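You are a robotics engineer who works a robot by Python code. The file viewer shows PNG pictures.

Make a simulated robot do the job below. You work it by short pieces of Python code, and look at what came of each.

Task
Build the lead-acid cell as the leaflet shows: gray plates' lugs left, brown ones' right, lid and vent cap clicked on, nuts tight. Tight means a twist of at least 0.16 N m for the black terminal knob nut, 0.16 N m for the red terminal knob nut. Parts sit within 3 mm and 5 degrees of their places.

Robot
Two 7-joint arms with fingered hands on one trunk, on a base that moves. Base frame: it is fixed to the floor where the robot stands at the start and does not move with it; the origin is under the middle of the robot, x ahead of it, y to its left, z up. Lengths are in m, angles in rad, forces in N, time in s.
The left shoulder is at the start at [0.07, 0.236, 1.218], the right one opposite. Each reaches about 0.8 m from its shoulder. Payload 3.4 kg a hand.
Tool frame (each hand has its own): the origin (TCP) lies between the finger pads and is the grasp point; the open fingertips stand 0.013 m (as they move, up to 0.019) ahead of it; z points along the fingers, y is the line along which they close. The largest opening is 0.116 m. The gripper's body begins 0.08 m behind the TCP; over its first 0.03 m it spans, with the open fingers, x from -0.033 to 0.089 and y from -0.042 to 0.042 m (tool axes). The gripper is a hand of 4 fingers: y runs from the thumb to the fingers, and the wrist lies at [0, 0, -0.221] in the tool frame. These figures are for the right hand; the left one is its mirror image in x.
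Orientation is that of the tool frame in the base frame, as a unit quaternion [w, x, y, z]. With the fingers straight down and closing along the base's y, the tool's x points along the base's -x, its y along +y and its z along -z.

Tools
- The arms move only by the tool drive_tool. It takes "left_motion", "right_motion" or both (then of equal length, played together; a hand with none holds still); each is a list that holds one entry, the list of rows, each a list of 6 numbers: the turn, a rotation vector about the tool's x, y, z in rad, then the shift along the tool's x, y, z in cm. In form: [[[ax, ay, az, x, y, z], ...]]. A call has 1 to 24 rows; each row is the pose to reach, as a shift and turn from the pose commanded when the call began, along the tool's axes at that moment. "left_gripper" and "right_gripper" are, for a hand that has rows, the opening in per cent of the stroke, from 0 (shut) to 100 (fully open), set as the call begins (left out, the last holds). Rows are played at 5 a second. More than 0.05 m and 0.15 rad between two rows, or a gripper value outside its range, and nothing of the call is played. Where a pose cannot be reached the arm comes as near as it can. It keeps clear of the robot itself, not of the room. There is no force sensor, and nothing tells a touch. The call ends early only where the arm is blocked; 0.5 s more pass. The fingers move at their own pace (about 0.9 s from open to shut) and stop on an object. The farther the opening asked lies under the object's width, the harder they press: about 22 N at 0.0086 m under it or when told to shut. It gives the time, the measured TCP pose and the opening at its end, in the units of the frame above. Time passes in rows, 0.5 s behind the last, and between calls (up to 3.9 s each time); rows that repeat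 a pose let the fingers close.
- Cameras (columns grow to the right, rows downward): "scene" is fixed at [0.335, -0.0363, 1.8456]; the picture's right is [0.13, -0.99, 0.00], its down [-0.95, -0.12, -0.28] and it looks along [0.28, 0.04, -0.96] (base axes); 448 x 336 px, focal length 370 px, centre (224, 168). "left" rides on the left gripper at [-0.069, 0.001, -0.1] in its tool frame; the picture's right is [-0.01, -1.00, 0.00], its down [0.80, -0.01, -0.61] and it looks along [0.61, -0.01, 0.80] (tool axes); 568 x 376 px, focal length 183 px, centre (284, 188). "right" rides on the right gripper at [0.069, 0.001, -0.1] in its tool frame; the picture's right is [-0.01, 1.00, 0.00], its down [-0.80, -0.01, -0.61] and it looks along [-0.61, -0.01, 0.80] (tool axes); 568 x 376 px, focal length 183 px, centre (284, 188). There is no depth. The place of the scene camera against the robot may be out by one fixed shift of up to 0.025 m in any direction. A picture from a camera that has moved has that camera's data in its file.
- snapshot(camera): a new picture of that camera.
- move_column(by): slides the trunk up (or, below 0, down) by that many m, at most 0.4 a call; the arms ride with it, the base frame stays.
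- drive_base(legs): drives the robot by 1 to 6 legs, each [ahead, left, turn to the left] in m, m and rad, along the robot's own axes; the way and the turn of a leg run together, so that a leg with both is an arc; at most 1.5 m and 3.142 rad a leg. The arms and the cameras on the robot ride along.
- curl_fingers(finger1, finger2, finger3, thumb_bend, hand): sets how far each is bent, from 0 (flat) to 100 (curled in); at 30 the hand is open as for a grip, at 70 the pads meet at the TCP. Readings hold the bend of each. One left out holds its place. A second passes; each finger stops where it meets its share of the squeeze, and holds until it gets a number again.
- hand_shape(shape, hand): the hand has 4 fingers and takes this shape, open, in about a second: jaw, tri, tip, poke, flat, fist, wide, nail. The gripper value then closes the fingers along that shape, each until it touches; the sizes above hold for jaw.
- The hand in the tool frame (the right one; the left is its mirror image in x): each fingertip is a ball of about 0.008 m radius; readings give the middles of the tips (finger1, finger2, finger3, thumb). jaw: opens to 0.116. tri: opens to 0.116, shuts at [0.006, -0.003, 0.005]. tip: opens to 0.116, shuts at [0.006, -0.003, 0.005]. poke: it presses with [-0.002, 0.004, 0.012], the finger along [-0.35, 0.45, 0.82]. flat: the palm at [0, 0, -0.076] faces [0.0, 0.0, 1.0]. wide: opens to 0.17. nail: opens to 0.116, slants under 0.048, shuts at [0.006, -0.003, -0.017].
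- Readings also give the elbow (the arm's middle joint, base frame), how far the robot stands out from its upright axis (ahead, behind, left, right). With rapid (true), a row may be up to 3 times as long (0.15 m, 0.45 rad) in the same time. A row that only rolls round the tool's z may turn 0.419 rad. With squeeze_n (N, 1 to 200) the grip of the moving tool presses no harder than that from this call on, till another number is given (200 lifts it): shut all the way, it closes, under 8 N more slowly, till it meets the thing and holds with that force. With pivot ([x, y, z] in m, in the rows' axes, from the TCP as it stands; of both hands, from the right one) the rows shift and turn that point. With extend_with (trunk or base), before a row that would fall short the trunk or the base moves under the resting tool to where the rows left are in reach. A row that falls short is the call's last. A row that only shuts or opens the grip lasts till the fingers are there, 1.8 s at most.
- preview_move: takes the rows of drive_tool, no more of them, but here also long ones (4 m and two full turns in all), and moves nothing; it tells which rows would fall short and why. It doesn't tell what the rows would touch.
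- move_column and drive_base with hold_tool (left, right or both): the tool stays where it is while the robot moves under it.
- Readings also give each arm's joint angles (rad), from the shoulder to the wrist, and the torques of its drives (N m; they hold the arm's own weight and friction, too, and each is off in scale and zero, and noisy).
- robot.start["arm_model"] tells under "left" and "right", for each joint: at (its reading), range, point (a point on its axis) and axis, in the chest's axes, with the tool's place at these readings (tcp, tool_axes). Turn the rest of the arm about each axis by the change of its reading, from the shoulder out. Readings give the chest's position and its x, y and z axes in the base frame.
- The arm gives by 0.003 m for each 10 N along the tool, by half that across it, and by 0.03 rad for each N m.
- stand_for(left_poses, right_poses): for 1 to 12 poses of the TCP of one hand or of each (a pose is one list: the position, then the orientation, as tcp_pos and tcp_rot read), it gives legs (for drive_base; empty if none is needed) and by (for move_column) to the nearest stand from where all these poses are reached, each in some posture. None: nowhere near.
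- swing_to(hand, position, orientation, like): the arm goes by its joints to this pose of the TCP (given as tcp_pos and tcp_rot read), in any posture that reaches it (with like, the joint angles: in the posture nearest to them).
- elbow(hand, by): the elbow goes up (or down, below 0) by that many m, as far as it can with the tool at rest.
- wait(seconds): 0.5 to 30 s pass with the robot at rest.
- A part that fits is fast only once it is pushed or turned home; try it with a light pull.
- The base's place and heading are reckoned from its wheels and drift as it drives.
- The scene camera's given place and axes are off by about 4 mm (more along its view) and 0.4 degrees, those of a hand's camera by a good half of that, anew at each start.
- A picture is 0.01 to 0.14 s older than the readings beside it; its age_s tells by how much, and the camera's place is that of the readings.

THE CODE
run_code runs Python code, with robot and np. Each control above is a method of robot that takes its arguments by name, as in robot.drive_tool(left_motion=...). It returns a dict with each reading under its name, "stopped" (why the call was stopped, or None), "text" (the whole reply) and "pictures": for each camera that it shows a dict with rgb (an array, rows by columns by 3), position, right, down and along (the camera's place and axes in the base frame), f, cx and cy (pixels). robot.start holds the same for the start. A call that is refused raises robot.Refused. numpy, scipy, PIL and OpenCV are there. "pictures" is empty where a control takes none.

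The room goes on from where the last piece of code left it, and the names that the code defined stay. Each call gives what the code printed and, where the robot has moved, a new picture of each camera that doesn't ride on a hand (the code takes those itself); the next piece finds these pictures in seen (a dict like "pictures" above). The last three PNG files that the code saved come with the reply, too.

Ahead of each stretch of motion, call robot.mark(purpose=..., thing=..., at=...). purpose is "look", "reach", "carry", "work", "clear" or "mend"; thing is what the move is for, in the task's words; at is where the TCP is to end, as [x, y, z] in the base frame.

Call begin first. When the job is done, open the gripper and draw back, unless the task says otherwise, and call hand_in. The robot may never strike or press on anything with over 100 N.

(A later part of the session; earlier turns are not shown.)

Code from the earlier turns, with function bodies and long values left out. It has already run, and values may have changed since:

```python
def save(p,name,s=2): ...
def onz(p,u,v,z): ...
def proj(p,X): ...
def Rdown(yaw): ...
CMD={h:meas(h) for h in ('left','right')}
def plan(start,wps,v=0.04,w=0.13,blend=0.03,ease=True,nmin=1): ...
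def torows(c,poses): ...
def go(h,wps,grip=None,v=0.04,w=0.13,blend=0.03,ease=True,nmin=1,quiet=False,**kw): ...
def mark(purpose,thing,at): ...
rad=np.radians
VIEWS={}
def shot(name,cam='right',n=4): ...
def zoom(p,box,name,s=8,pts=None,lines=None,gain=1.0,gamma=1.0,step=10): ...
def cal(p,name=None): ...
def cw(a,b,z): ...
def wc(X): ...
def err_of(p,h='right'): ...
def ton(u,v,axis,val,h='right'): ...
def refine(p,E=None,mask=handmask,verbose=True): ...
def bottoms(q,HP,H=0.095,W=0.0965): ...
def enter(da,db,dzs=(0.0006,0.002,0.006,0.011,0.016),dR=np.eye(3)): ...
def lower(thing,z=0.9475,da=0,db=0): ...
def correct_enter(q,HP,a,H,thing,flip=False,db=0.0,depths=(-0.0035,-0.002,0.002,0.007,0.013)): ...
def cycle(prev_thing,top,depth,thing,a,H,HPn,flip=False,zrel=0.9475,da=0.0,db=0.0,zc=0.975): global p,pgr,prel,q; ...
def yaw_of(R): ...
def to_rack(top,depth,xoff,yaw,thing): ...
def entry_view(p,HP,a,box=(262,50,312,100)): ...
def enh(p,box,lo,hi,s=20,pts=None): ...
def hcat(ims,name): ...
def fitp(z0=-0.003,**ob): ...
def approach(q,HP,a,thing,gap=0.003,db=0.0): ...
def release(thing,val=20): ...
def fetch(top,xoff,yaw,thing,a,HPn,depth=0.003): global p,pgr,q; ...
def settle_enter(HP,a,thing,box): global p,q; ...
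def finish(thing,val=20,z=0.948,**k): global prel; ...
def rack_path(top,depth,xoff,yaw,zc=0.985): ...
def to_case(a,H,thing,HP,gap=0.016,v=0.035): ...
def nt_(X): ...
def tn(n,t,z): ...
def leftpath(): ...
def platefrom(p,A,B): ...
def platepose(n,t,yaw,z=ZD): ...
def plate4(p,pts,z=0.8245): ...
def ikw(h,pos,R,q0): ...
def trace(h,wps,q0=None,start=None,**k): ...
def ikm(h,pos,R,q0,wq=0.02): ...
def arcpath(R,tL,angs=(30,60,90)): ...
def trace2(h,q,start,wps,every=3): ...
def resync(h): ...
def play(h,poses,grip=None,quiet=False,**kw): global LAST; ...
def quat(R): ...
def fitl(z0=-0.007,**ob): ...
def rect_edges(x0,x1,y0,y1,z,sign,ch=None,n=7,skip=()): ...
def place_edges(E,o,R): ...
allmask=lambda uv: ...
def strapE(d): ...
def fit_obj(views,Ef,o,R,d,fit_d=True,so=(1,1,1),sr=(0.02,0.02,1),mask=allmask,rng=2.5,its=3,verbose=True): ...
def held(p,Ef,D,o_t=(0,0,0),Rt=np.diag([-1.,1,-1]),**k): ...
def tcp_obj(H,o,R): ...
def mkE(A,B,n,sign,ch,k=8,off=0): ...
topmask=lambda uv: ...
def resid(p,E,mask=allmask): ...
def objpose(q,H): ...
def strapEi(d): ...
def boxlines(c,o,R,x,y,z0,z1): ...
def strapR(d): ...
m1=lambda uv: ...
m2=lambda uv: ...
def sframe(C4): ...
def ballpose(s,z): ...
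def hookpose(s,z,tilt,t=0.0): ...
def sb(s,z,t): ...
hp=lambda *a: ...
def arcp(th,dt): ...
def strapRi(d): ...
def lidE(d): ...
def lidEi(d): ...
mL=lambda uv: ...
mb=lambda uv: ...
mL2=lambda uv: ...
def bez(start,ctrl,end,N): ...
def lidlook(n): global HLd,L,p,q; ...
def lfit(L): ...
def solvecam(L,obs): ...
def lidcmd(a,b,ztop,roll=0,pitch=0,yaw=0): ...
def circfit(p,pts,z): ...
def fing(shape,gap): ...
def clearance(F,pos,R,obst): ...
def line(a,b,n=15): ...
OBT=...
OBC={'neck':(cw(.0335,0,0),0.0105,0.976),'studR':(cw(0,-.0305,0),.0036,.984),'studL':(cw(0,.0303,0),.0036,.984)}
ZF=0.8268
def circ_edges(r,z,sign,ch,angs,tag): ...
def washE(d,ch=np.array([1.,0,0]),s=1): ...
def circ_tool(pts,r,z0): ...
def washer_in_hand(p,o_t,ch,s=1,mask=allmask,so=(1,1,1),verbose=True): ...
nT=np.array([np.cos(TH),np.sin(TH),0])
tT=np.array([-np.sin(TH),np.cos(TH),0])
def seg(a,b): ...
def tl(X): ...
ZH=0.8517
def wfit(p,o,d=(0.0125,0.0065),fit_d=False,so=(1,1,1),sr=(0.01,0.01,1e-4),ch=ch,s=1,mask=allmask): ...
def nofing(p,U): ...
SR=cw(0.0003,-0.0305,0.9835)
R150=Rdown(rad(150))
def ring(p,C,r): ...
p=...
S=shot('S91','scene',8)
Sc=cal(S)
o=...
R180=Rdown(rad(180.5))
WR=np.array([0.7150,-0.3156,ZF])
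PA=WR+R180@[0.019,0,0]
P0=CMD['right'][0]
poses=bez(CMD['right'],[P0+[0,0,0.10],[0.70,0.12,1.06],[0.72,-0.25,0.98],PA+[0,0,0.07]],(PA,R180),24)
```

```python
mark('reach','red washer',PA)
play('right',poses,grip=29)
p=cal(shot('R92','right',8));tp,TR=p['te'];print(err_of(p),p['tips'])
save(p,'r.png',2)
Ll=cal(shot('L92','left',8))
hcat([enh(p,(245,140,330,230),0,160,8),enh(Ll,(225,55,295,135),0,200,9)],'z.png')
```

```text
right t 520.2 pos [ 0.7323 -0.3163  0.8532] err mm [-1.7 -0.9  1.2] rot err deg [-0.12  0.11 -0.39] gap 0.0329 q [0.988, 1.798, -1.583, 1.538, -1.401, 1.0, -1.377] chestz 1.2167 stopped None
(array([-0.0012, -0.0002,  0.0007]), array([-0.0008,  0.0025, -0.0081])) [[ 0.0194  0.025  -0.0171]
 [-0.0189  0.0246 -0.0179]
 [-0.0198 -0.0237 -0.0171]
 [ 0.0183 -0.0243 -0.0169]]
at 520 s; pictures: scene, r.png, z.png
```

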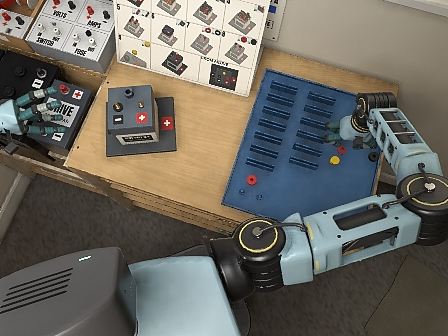

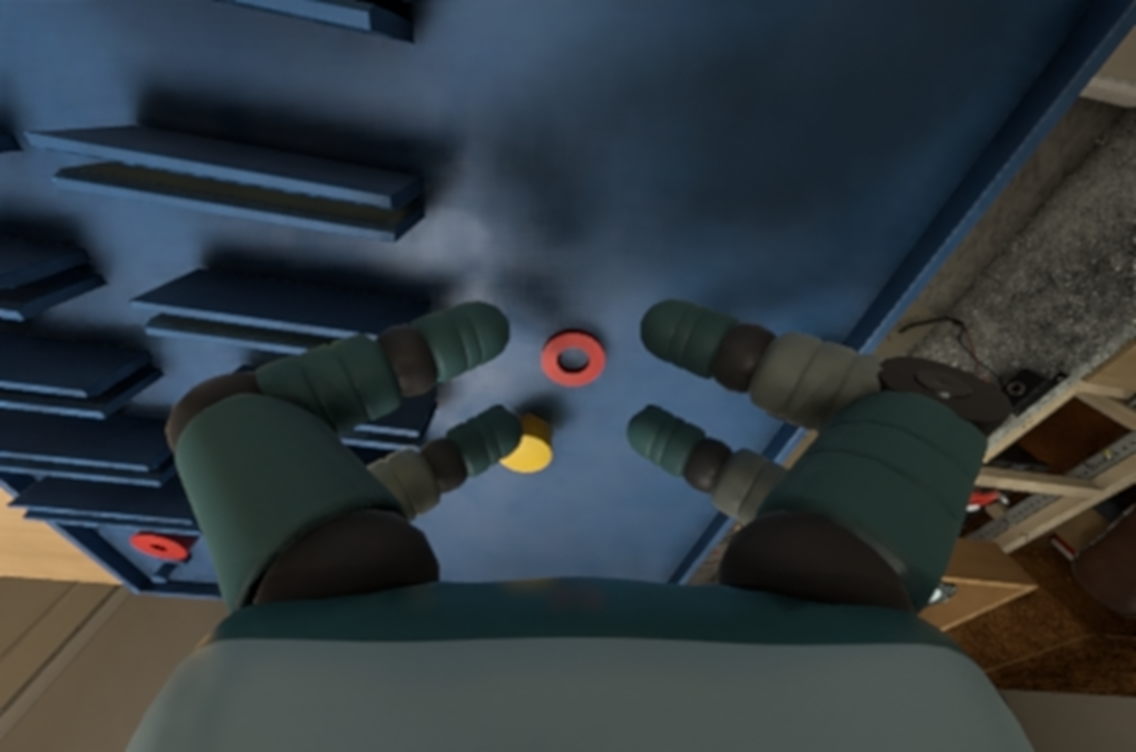

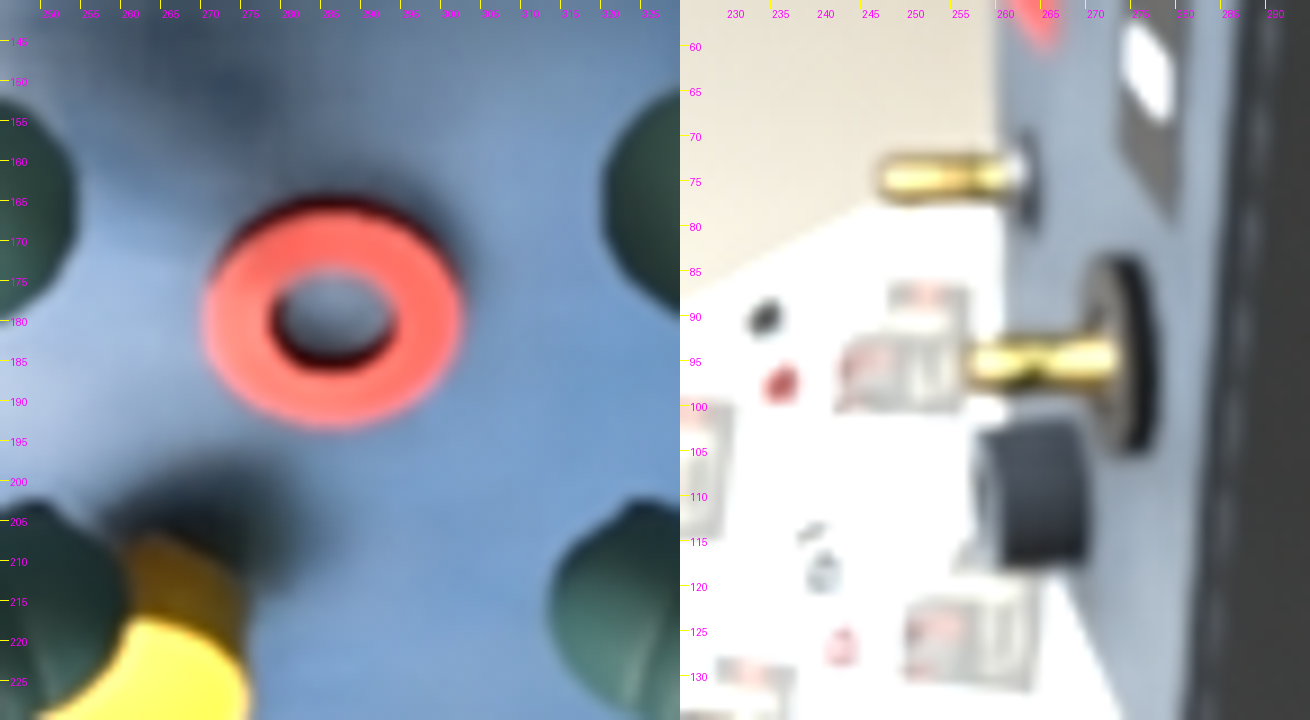

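```python
chR=np.array([1.,-0.5,-0.5])
o,_,dd=wfit(p,onz(p,286.5,179.8,ZF+0.0035),d=(0.013,0.0065),fit_d=True,so=(1,1,1e-6),ch=np.array([1.,0,0]))
def rect(k,w=0.0058):
    c=OBT[k][0];A,B=c[0]+0.004*tT,c[-1]-0.004*tT
    return [proj(p,X) for X in (A+w*nT,B+w*nT,B-w*nT,A-w*nT,A+w*nT)]
zoom(p,(0,50,240,240),'z.png',5,gain=1.8,gamma=0.8,lines=[rect(k) for k in ('h1','h2','h3')])
```

```text
n 42 o [ 0.7139 -0.3151  0.8303] rot [0.08 0.22 0.  ] dims [12.99  6.32] rms 0.17
   tool [-18.76  -0.53  22.4 ]
at 520 s; pictures: z.png
```

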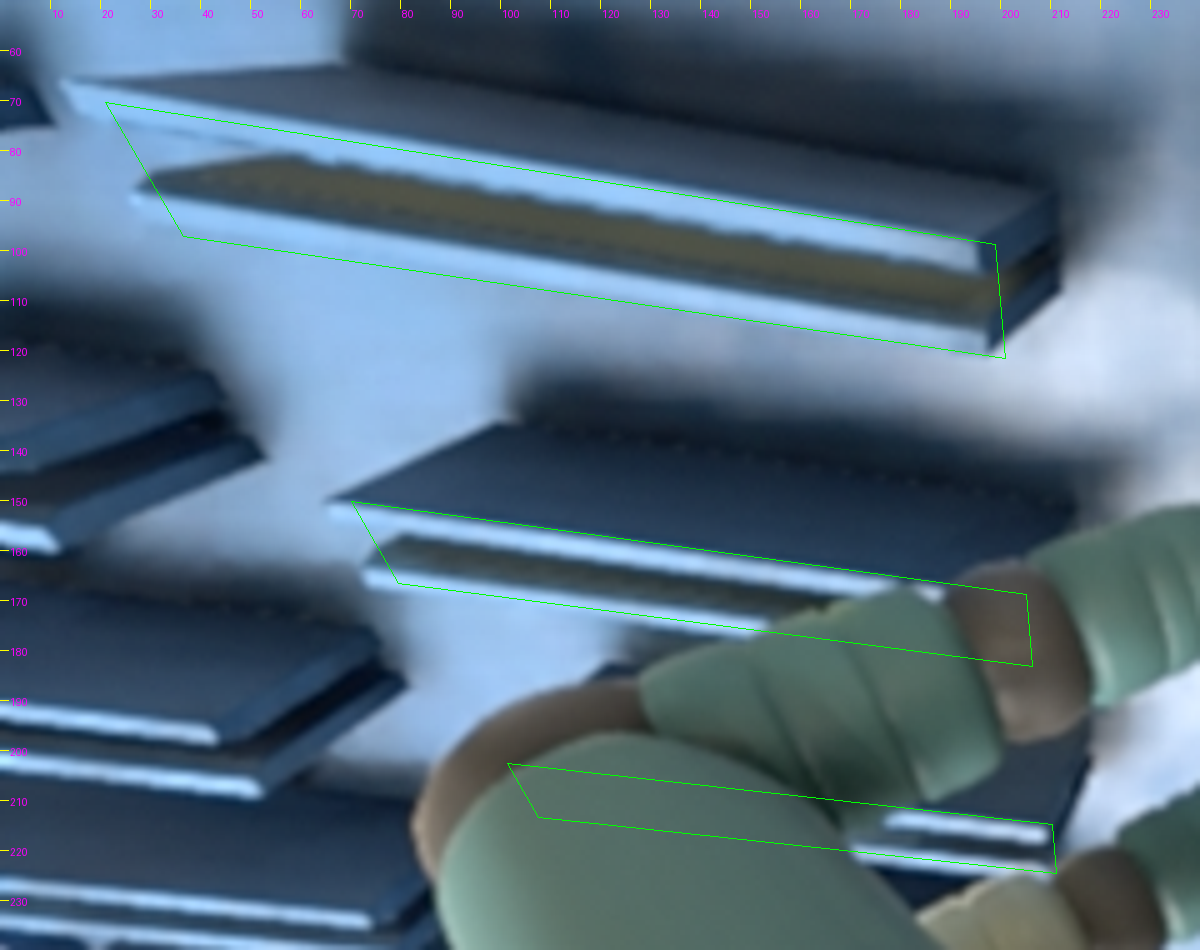

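```python
WR=np.array([0.7139,-0.3151,ZF])
for yaw in (178,180,182,184):
    R=Rdown(rad(yaw));pos=WR+R@[0.019,0,0];pos[2]=0.8187
    print(yaw,[clearance(fing('nail',g),pos,R,OBT) for g in (33,14,-4)])
R180=Rdown(rad(181.3))
ep,er=err_of(p)
T=WR+Rdown(rad(181))@[0.019,0,0];T[2]=0.8200
Tc=T-ep*[0.7,0,0]
mark('reach','red washer',T)
go('right',[(np.r_[Tc[:2],0.843],R180,0.006),(Tc,R180,0.008)],blend=0.003)
p=cal(shot('R93','right',8));tp,TR=p['te'];print(tp,err_of(p),p['tips'])
wfit(p,WR+[0,0,0.0035],d=(0.013,0.00632),so=(1,1,1e-6))
wfit(p,WR+[0,0,0.0035],d=(0.013,0.00632))
hcat([enh(p,(235,140,335,240),0,170,9)],'z.png')
```

```text
178 [(np.float64(2.8), 'h2'), (np.float64(5.0), 'h2'), (np.float64(8.0), 'h2')]
180 [(np.float64(3.6), 'h2'), (np.float64(5.5), 'h2'), (np.float64(8.4), 'h2')]
182 [(np.float64(1.7), 'h2'), (np.float64(3.9), 'h2'), (np.float64(6.8), 'h2')]
184 [(np.float64(-0.2), 'h2'), (np.float64(2.4), 'h2'), (np.float64(5.4), 'h2')]
right t 522.0 pos [ 0.7325 -0.3153  0.8208] err mm [-1.3 -0.5  0.8] rot err deg [ 0.11  0.35 -0.27] gap 0.0329 q [0.951, 1.731, -1.632, 1.48, -1.381, 0.918, -1.401] chestz 1.2168 stopped None
[ 0.7322 -0.3146  0.8214] (array([-0.0015,  0.0002,  0.0014]), array([ 0.001 ,  0.0064, -0.0056])) [[ 0.0194  0.025  -0.0171]
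 [-0.0189  0.0246 -0.0179]
 [-0.0198 -0.0237 -0.0171]
 [ 0.0183 -0.0243 -0.0169]]
n 42 o [ 0.7138 -0.3154  0.8303] rot [-0.1   1.18  0.  ] dims [13.    6.32] rms 0.12
   tool [-18.5    0.51  -8.75]
n 42 o [ 0.7141 -0.3154  0.8307] rot [-0.1   0.88  0.  ] dims [13.    6.32] rms 0.12
   tool [-18.18   0.51  -9.11]
at 522 s; pictures: scene, z.png
```

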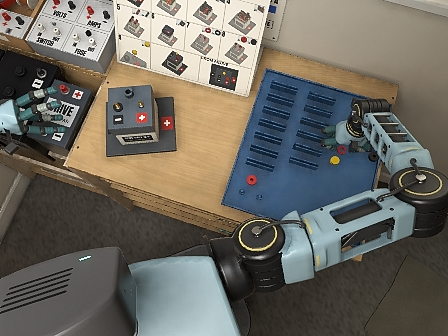

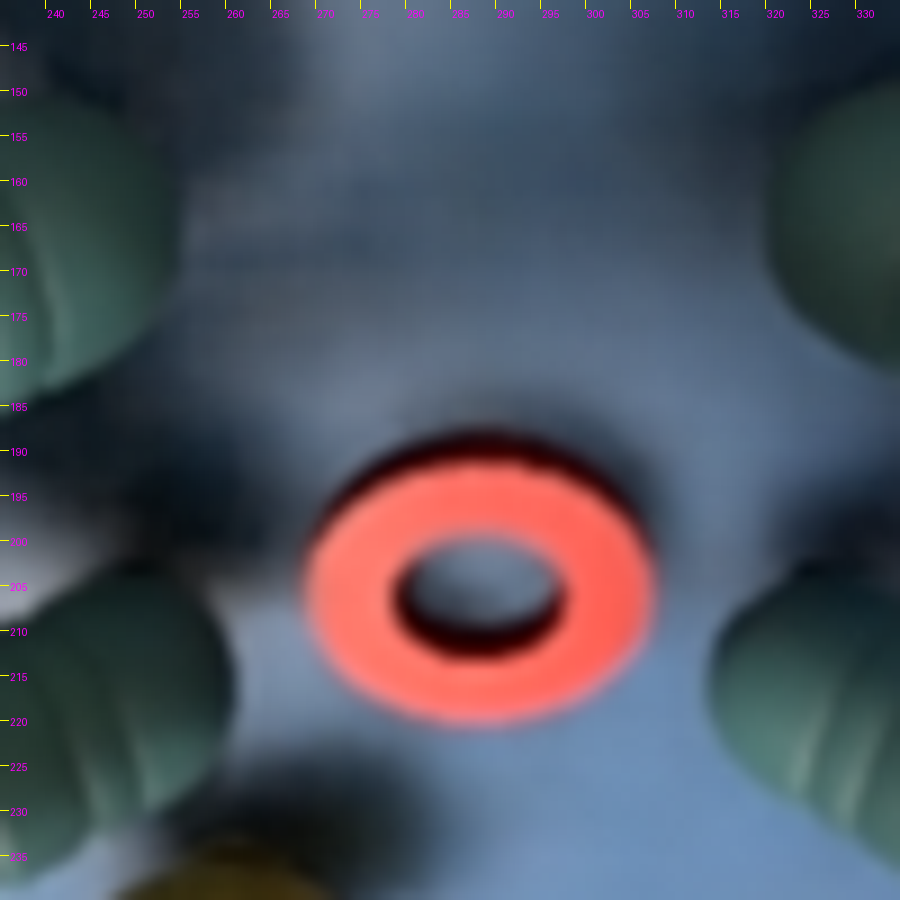

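```python
P0=CMD['right'][0].copy()+R180@[0.0007,0.0004,0]
mark('reach','red washer',np.r_[P0[:2],0.826])
play('right',[(np.r_[P0[:2],0.8170],R180),(np.r_[P0[:2],0.8152],R180)],quiet=True)
zs=[0.8152]*6+list(np.linspace(0.8159,0.8232,12))+[0.8245,0.826]
play('right',[(np.r_[P0[:2],z],R180) for z in zs],grip=0,squeeze_n=5)
p=cal(shot('R94','right',8));tp,TR=p['te'];print(tp,p['tips'])
hcat([enh(p,(245,150,330,240),0,170,10)],'z.png')
```

```text
right t 527.4 pos [ 0.7338 -0.3161  0.8263] err mm [-0.7 -0.9  0.3] rot err deg [-0.    0.34 -0.38] gap 0.0025 q [0.953, 1.74, -1.616, 1.484, -1.382, 0.934, -1.405] chestz 1.2162 stopped None
[ 0.7343 -0.3152  0.8264] [[ 0.0191  0.0067 -0.0183]
 [-0.0184  0.0154 -0.0198]
 [-0.0184 -0.0155 -0.0189]
 [ 0.0197 -0.0054 -0.0185]]
at 527 s; pictures: scene, z.png
```

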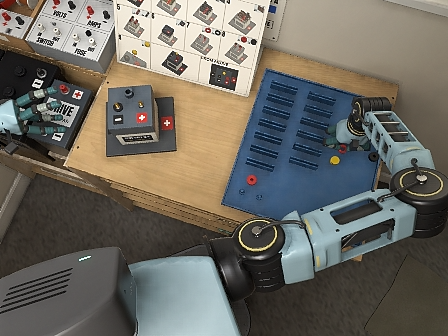

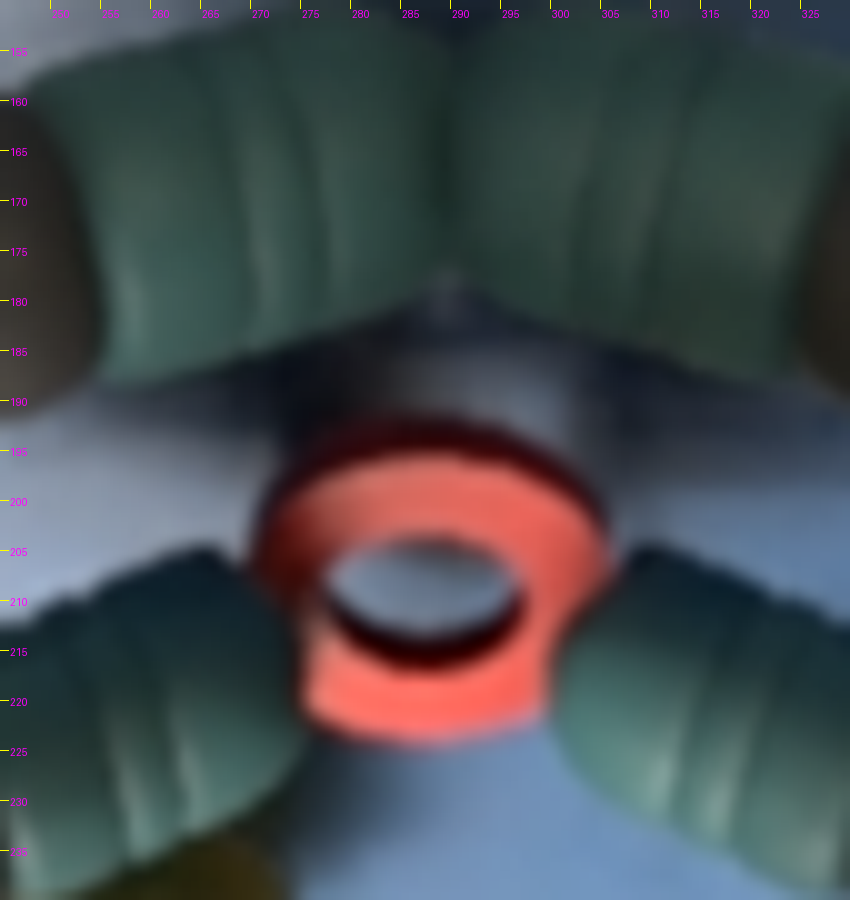

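```python
o,RR,_=wfit(p,tp+TR@[-0.019,0,-0.0125],d=(0.013,0.00632),sr=(0.2,0.2,1e-4))
print(np.round(ton(287.6,210.2,0,-0.019)*1e3,1))
q=cal(VIEWS['R92'])
A=(onz(q,66,150.3,ZH)+onz(q,73,166.5,ZH))/2;B=(onz(q,208.8,215.3,ZH)+onz(q,209.5,224.5,ZH))/2;C=(onz(q,195.8,98.7,ZH)+onz(q,197.5,120.3,ZH))/2
E2=(B+C)/2;print(A,B,C,E2,np.degrees(np.arctan2(*(A-E2)[[1,0]])))
tt=(A-E2)/np.linalg.norm(A-E2)
HR=E2+0.018*tt;print(HR)
```

```text
n 33 o [ 0.7148 -0.3156  0.8379] rot [-0.04  0.35  0.  ] dims [13.    6.32] rms 0.53
   tool [-19.55   0.11 -11.44]
[-19.    0.  -11.6]
[ 0.7461 -0.1804  0.8517] [ 0.6907 -0.2531  0.8517] [ 0.7743 -0.268   0.8517] [ 0.7325 -0.2605  0.8517] 80.38022625438765
[ 0.7355 -0.2428  0.8517]
at 527 s; pictures: none, as the robot has not moved
```

```python
R170=Rdown(rad(170.6))
T=HR+R170@[0.019,0,0];T[2]=0.8443
P0=CMD['right'][0].copy()
mark('carry','red washer',T)
poses=plan(CMD['right'],[(np.r_[P0[:2],0.8515],R180,0.006),(np.r_[T[:2],0.8515],R170,0.012),(T,R170,0.003)],blend=0.004)
print(len(poses),[float(clearance(fing('nail',14),x[0],x[1],OBT)[0]) for x in poses])
play('right',poses)
p=cal(shot('R95','right',8));tp,TR=p['te'];print(tp,p['tips'])
hcat([enh(p,(235,150,340,245),0,170,10)],'z.png')
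```

```text
15 [11.2, 13.5, 17.2, 21.2, 24.7, 23.2, 16.5, 11.1, 9.3, 9.3, 9.3, 7.4, 4.7, 2.8, 2.1]
right t 530.7 pos [ 0.7524 -0.2458  0.8439] err mm [-1.9  0.1 -0.4] rot err deg [-0.09  0.35 -0.12] gap 0.0024 q [1.04, 1.672, -1.56, 1.593, -1.524, 1.056, -0.991] chestz 1.2162 stopped None
[ 0.7541 -0.2449  0.8442] [[ 0.0191  0.0067 -0.0183]
 [-0.0184  0.0154 -0.0198]
 [-0.0184 -0.0155 -0.0189]
 [ 0.0197 -0.0054 -0.0185]]
at 531 s; pictures: scene, z.png
```

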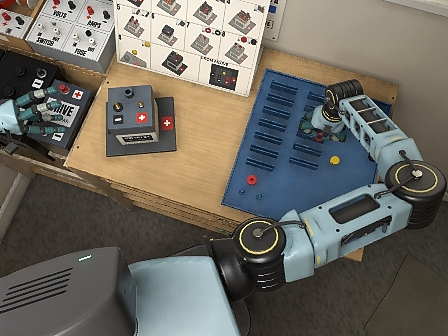

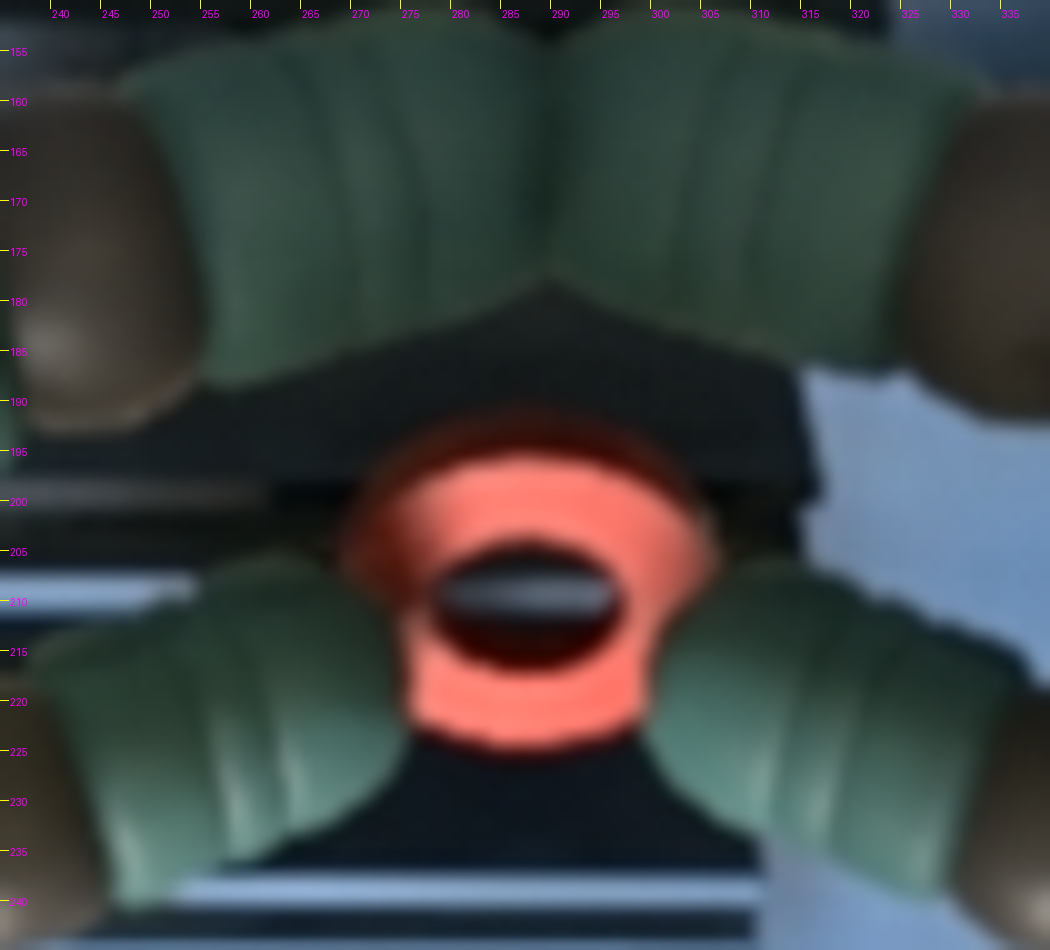

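```python
hc=(onz(p,287.7,197.9,ZH)+onz(p,287.7,211.2,ZH))/2;wcn=onz(p,287.7,210.6,ZH+0.0038)
print(tl(hc),tl(wcn))
P0=CMD['right'][0].copy();ep,er=err_of(p)
T=wcn+0.3*(hc-wcn)-ep*[1,1,0];T[2]=0.8358
mark('reach','red washer',T)
poses=[(P0,R170),(P0+[0,0,0.001],R170)]
poses+=plan(poses[-1],[(P0+[0,0,0.0025],R170,0.004),(np.r_[T[:2],P0[2]+0.0025],R170,0.007),(T,R170,0.005)],blend=0.002)
play('right',poses,grip=24)
p=cal(shot('R96','right',12));tp,TR=p['te'];print(tp,p['tips'])
wfit(p,wcn,d=(0.013,0.00632));wfit(p,wcn,d=(0.013,0.00632),so=(1,1,1e-6),fit_d=True)
hcat([enh(p,(235,140,335,240),0,170,10)],'z.png')
```

```text
[-18.    0.1  -7.3] [-19.8   0.1 -11.1]
right t 533.8 pos [ 0.7356 -0.2421  0.8353] err mm [ 0.3  0.7 -0.5] rot err deg [ 0.03  0.34 -0.12] gap 0.0279 q [1.011, 1.707, -1.581, 1.669, -1.546, 1.005, -0.946] chestz 1.2162 stopped None
[ 0.7357 -0.2415  0.8359] [[ 0.0193  0.0214 -0.017 ]
 [-0.0185  0.0221 -0.0171]
 [-0.0186 -0.0218 -0.017 ]
 [ 0.0185 -0.0223 -0.0173]]
n 42 o [ 0.7356 -0.2421  0.857 ] rot [ 0.13  0.07 -0.  ] dims [13.    6.32] rms 0.21
   tool [ -0.17   0.69 -21.04]
n 42 o [ 0.7343 -0.242   0.8555] rot [0.16 0.14 0.  ] dims [13.19  6.55] rms 0.17
   tool [ -1.41   0.73 -19.55]
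at 534 s; pictures: scene, z.png
```

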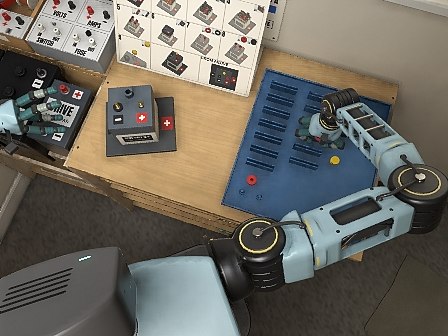

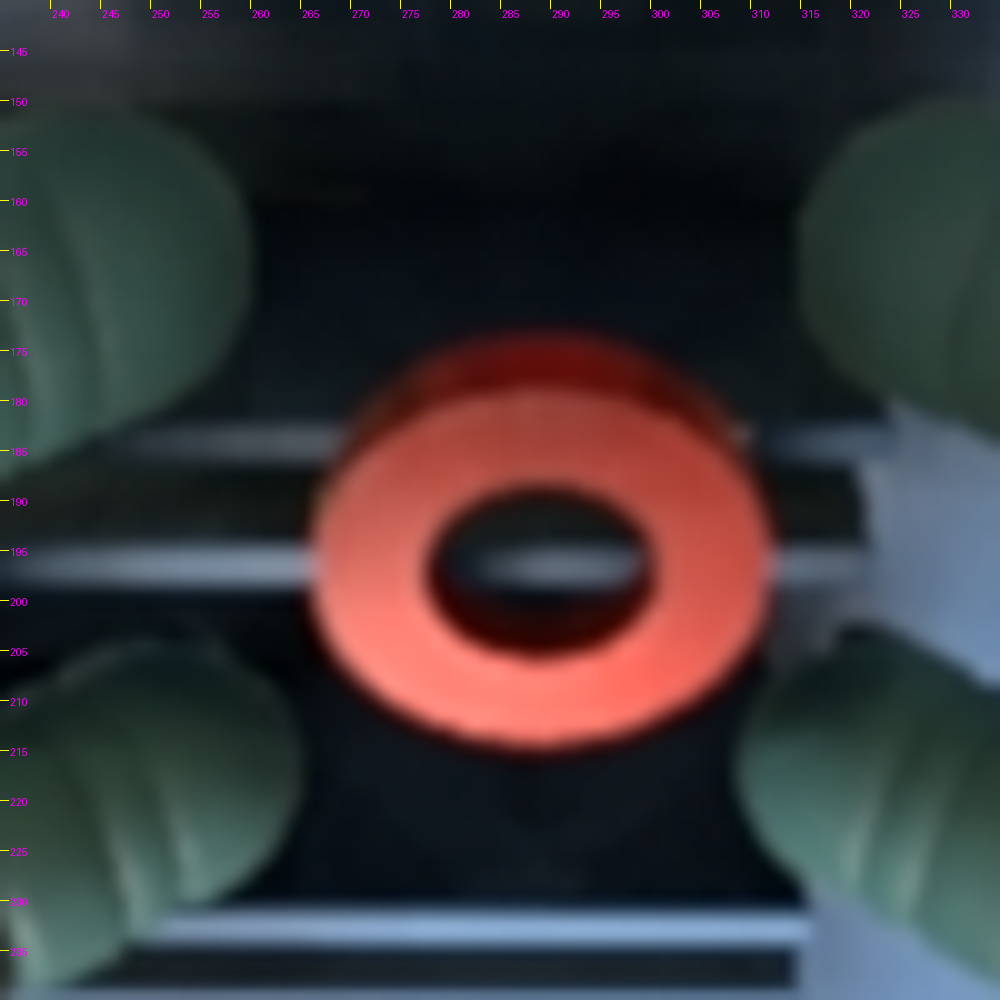

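```python
P0=CMD['right'][0].copy()+R170@[-0.0003,0.0006,0.0004]
mark('carry','red washer',SR-[0,0,0.028])
poses=[(P0,R170)]*6+plan((P0,R170),[(P0+[0,0,0.025],R170,0.007)])
play('right',poses,grip=0,squeeze_n=5)
p=cal(shot('R97','right',8));tp,TR=p['te'];print(tp,p['tips'])
wfit(p,tp+TR@[-0.001,0,-0.0225],d=(0.013,0.00632),sr=(0.2,0.2,1e-4))
hcat([enh(p,(235,140,335,240),0,200,9)],'z.png')
```

```text
right t 538.0 pos [ 0.7339 -0.2431  0.8594] err mm [-1.   0.2 -1. ] rot err deg [-0.08  0.47 -0.12] gap 0.0002 q [1.028, 1.756, -1.534, 1.712, -1.539, 1.07, -0.951] chestz 1.2162 stopped None
[ 0.7345 -0.243   0.8606] [[ 0.0195  0.0079 -0.0186]
 [-0.0191  0.0052 -0.017 ]
 [-0.0192 -0.0067 -0.0186]
 [ 0.0195 -0.0055 -0.018 ]]
n 42 o [ 0.7339 -0.2427  0.8821] rot [-0.78 -0.86  0.  ] dims [13.    6.32] rms 0.36
   tool [ -0.76  -0.13 -21.57]
at 538 s; pictures: scene, z.png
```

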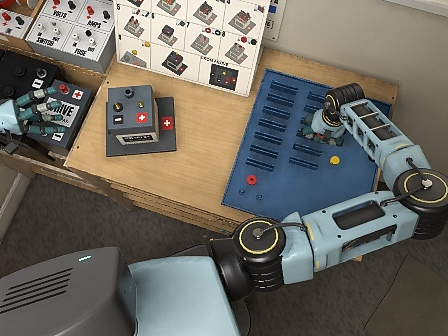

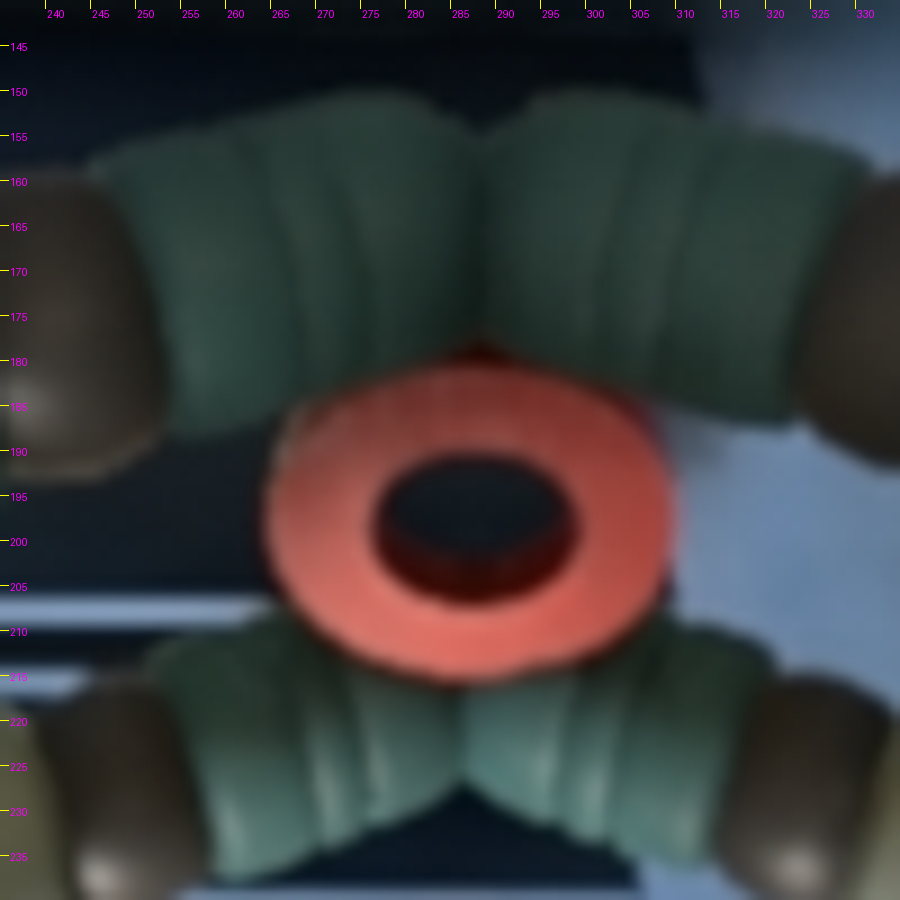

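```python
for k,pts,pin in (('R88',[(261.8,101),(267,84),(285,72.3),(303,82),(310.5,102),(305,119),(287,128),(267,119)],[(272,102),(285.5,88.2),(299,102),(286,117.5)]),):
    q=cal(VIEWS[k])
    for z in (0.972,0.976):
        c,r=circfit(q,pts,z);print(z,wc(np.r_[c[:2],z]),c[2],r,circfit(q,pin,z)[0])
q=cal(VIEWS['R80'])
hcat([enh(q,(210,20,290,100),0,150,10)],'z.png')
for yaw in (140,143,146,149,152):
    pos=SR.copy();pos[2]=0.9545
    print(yaw,[clearance(fing('nail',g),pos,Rdown(rad(yaw)),{k:v for k,v in OBC.items() if k!='studR'}) for g in (-4,17,34)])
```

```text
0.972 [0.0351 0.0009 0.972 ] 0.012452415566698521 [-0.4 -0.1  0.6 -0.3 -0.3  0.2  0.1  0.2] [0.739  0.2784 0.0068]
0.976 [0.0357 0.0003 0.976 ] 0.011946974005348167 [-0.4 -0.1  0.6 -0.3 -0.3  0.2  0.1  0.2] [0.7398 0.278  0.0065]
140 [(np.float64(6.3), 'neck'), (np.float64(2.0), 'neck'), (np.float64(-1.8), 'neck')]
143 [(np.float64(7.4), 'neck'), (np.float64(3.4), 'neck'), (np.float64(0.0), 'neck')]
146 [(np.float64(8.3), 'neck'), (np.float64(4.4), 'neck'), (np.float64(1.3), 'neck')]
149 [(np.float64(7.1), 'neck'), (np.float64(3.0), 'neck'), (np.float64(-0.5), 'neck')]
152 [(np.float64(6.1), 'neck'), (np.float64(1.6), 'neck'), (np.float64(-2.2), 'neck')]
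at 538 s; pictures: z.png
```

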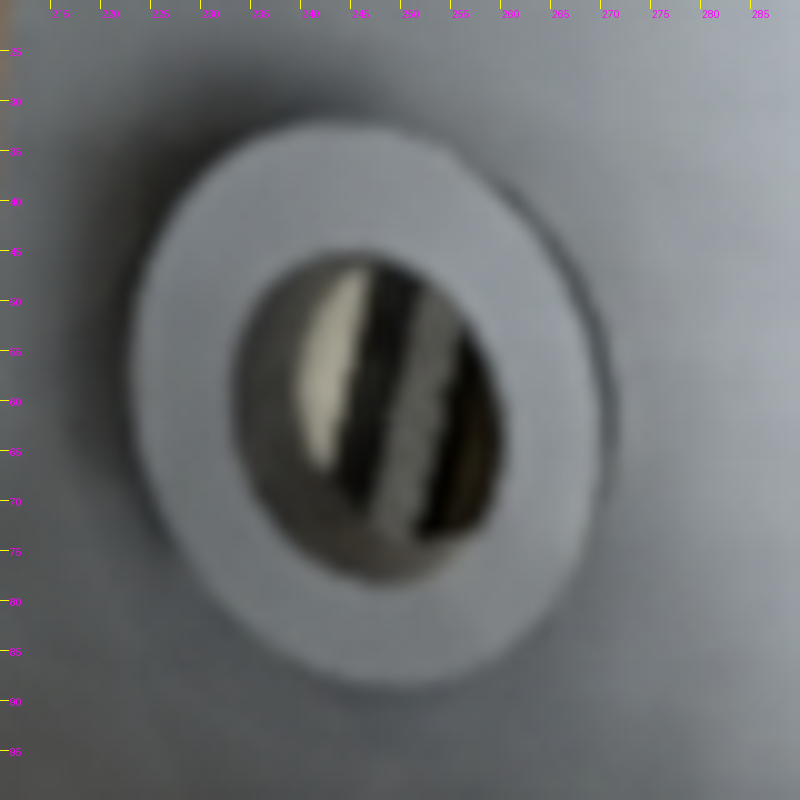

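```python
q=cal(VIEWS['R80'])
for z in (0.972,0.976):
    c,r=circfit(q,[(223,57),(228,40),(243,32.2),(255,35.3),(270,62),(265,82),(249,88.6),(232,81)],z);print(z,wc(np.r_[c[:2],z]),c[2],r)
    c,r=circfit(q,[(233,60),(237,48.5),(245,45),(256,50),(260.5,64),(249,78.7),(238,73.5)],z);print(z,wc(np.r_[c[:2],z]),c[2],r)
R145=Rdown(rad(145))
T=SR.copy();T[2]=0.974
P0=CMD['right'][0]
poses=bez(CMD['right'],[P0+[0,0.02,0.06],[0.72,0.05,1.03],T+[0,-0.005,0.06]],(T,R145),24)
print(max(np.linalg.norm(np.diff([x[0] for x in poses],axis=0),axis=1)),[float(clearance(fing('nail',0),x[0],x[1],OBC)[0]) for x in poses[14:]],[ (round(float(wc(x[0])[1]),3),round(float(x[0][2]),3)) for x in poses[12:]])
play('right',poses)
p=cal(shot('R98','right',12));tp,TR=p['te'];print(tp,err_of(p))
Ll=cal(shot('L98','left',8))
save(p,'r.png',2)
hcat([enh(p,(235,130,335,240),0,200,7,pts=[proj(p,SR)]),enh(Ll,(205,45,305,135),0,220,8,pts=[proj(Ll,SR)])],'z.png')
```

```text
0.972 [0.0363 0.0006 0.972 ] 0.012293559612258073 [-0.   0.1 -0.1  0.  -0.1  0.3 -0.3  0.1]
0.972 [0.0362 0.0005 0.972 ] 0.007262045705886233 [-0.1 -0.  -0.   0.2 -0.2  0.1  0. ]
0.976 [0.0357 0.0001 0.976 ] 0.011870114315689325 [-0.   0.1 -0.1  0.  -0.1  0.3 -0.2  0.1]
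0.976 [0.0357 0.     0.976 ] 0.007011908301440127 [-0.1 -0.  -0.   0.2 -0.2  0.1  0. ]
0.03489652098347335 [103.8, 82.8, 67.0, 51.7, 36.6, 26.0, 18.9, 14.0, 11.3, 10.3] [(-0.243, 0.99), (-0.21, 0.997), (-0.178, 1.003), (-0.147, 1.007), (-0.119, 1.009), (-0.093, 1.008), (-0.071, 1.005), (-0.053, 1.0), (-0.04, 0.992), (-0.033, 0.983), (-0.031, 0.976), (-0.03, 0.974)]
right t 543.8 pos [0.7114 0.2403 0.9727] err mm [-1.1  0.8 -1.3] rot err deg [-0.47  0.03 -0.02] gap 0.0002 q [1.353, 0.485, -1.328, 1.426, -1.785, 1.682, 0.452] chestz 1.2178 stopped None
[0.7126 0.2408 0.9735] (array([ 0.0001,  0.0013, -0.0005]), array([-0.0078,  0.001 , -0.0013]))
at 544 s; pictures: scene, r.png, z.png
```

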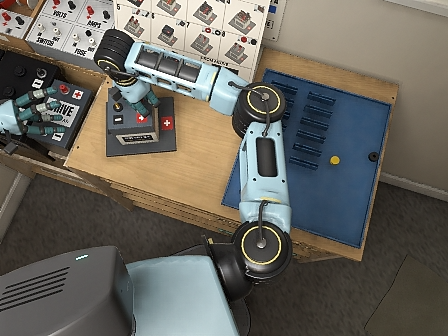

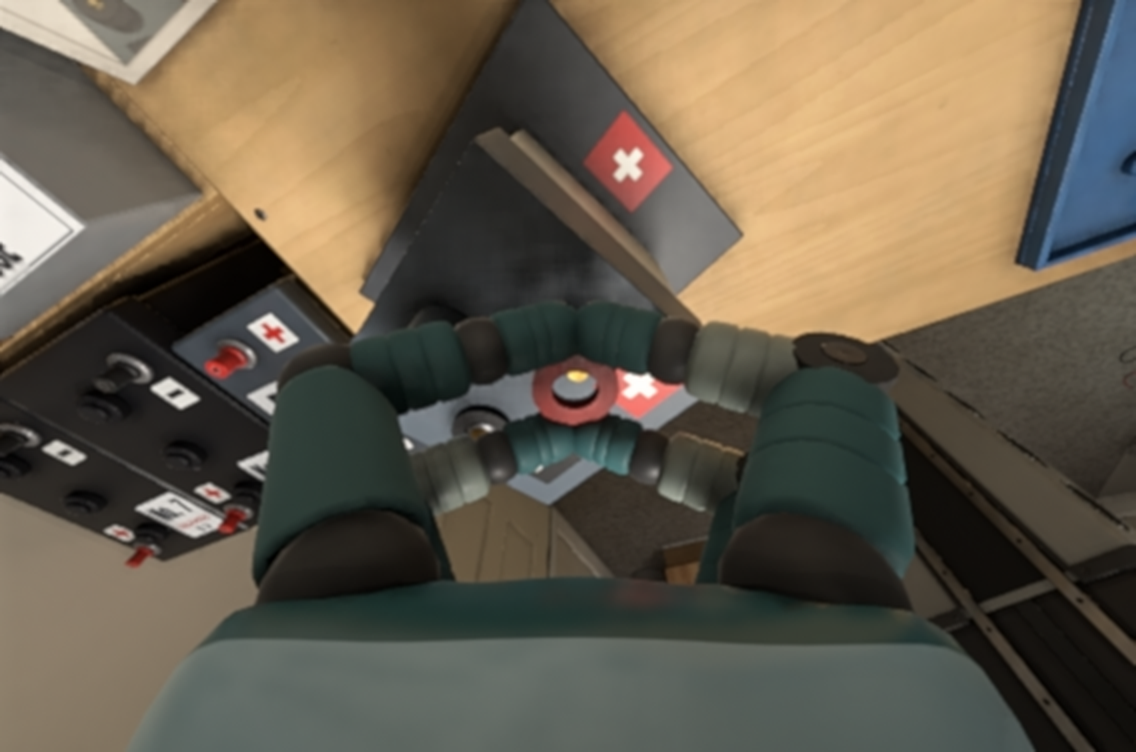

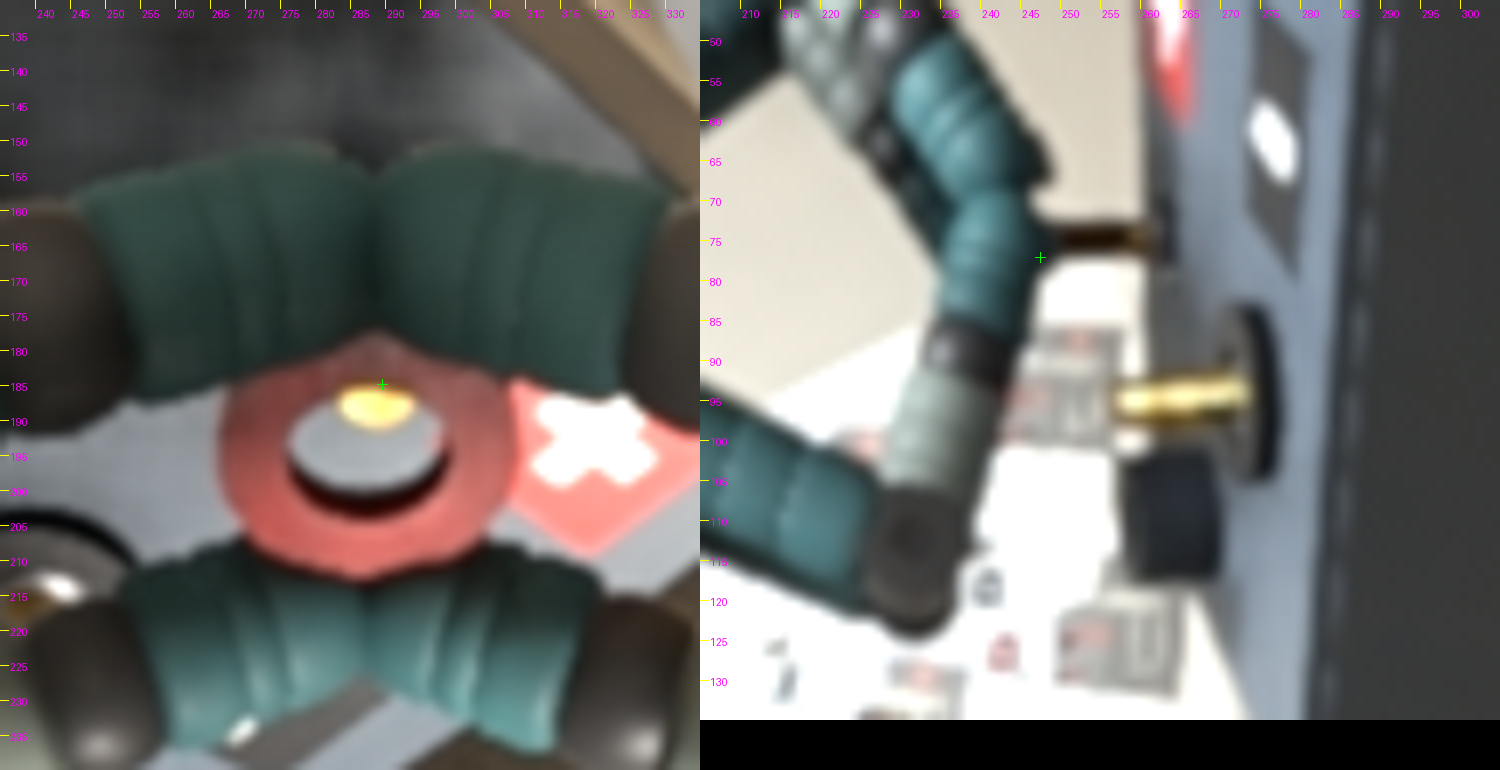

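```python
o=tl(onz(p,288.7,186.7,0.9835));print(o)
P0=CMD['right'][0].copy();d=R145@[o[0]*1e-3*0.6,o[1]*1e-3,0]
T=P0+d;T[2]=0.9555
mark('carry','red washer',T)
go('right',[(T,R145,0.006)])
p=cal(shot('R99','right',8));tp,TR=p['te'];print(tp,err_of(p))
Ll=cal(shot('L99','left',8))
hcat([enh(p,(245,150,330,240),0,200,8),enh(Ll,(225,55,295,135),0,220,9)],'z.png')
```

```text
[ -0.6   0.6 -10. ]
right t 545.2 pos [0.7119 0.2389 0.955 ] err mm [ 0.1 -0.3 -0.5] rot err deg [-0.47  0.03 -0.02] gap 0.0002 q [1.325, 0.487, -1.344, 1.419, -1.805, 1.649, 0.447] chestz 1.2178 stopped None
[0.7131 0.2391 0.9552] (array([ 0.0013, -0.0001, -0.0003]), array([-0.0074,  0.0011, -0.0013]))
at 545 s; pictures: scene, z.png
```

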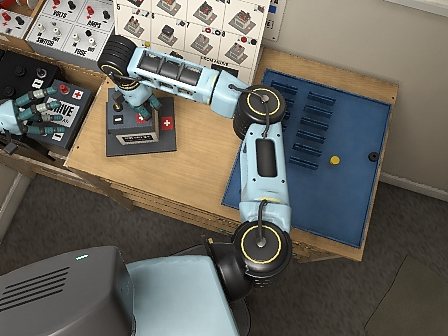

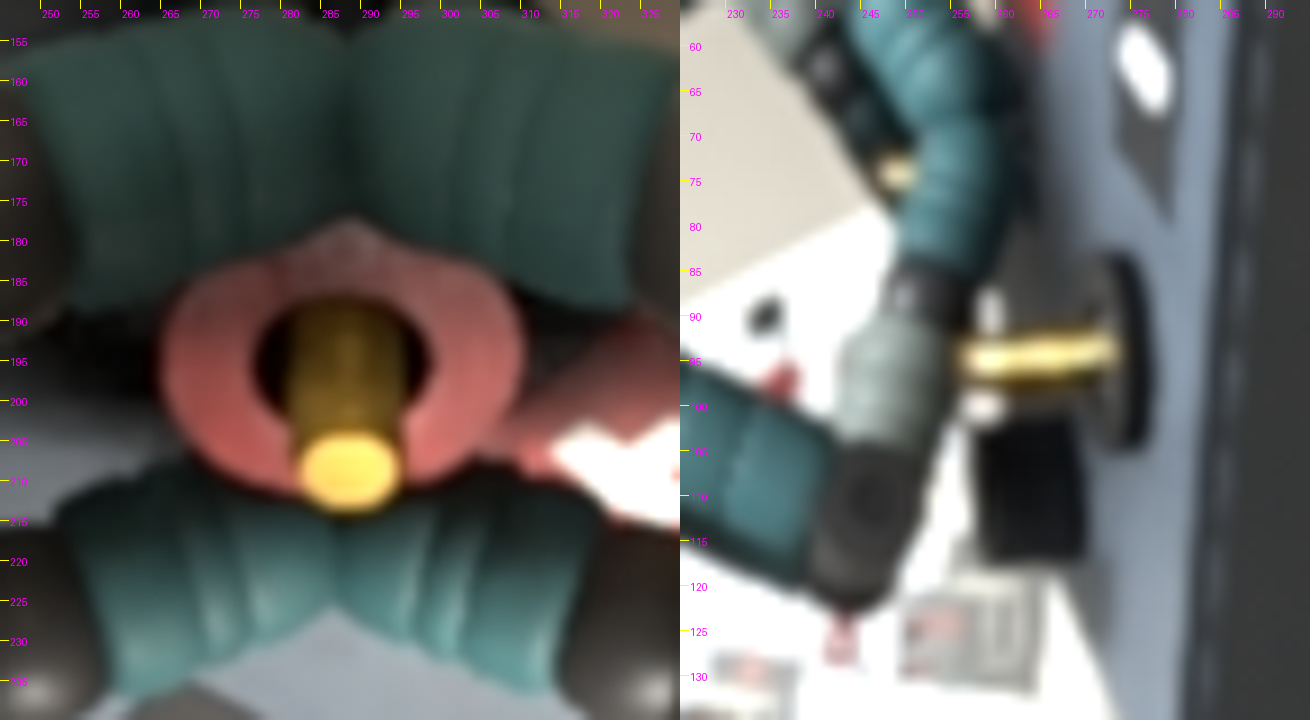

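```python
o=tl(onz(p,288.6,208.7,0.9835));print(o)
if np.hypot(o[0],o[1])>0.8:
    go('right',[(CMD['right'][0]+R145@[o[0]*1e-3,o[1]*1e-3,0.001],R145)],ease=False)
mark('clear','red washer',CMD['right'][0])
play('right',[CMD['right']],grip=12)
p=cal(shot('R100','right',8));tp,TR=p['te']
Ll=cal(shot('L100','left',8))
hcat([enh(p,(245,140,330,230),0,200,8),enh(Ll,(225,55,295,135),0,200,9)],'z.png')
```

```text
[ -1.6   0.3 -28.3]
right t 545.8 pos [0.7118 0.2399 0.952 ] err mm [ 1.4  0.  -2.5] rot err deg [-0.47  0.03 -0.02] gap 0.0002 q [1.321, 0.483, -1.346, 1.422, -1.808, 1.646, 0.452] chestz 1.2178 stopped None
right t 546.8 pos [0.7117 0.24   0.9519] err mm [ 1.3  0.1 -2.6] rot err deg [-0.47  0.03 -0.02] gap 0.0138 q [1.321, 0.483, -1.346, 1.422, -1.808, 1.646, 0.454] chestz 1.2178 stopped None
at 547 s; pictures: scene, z.png
```

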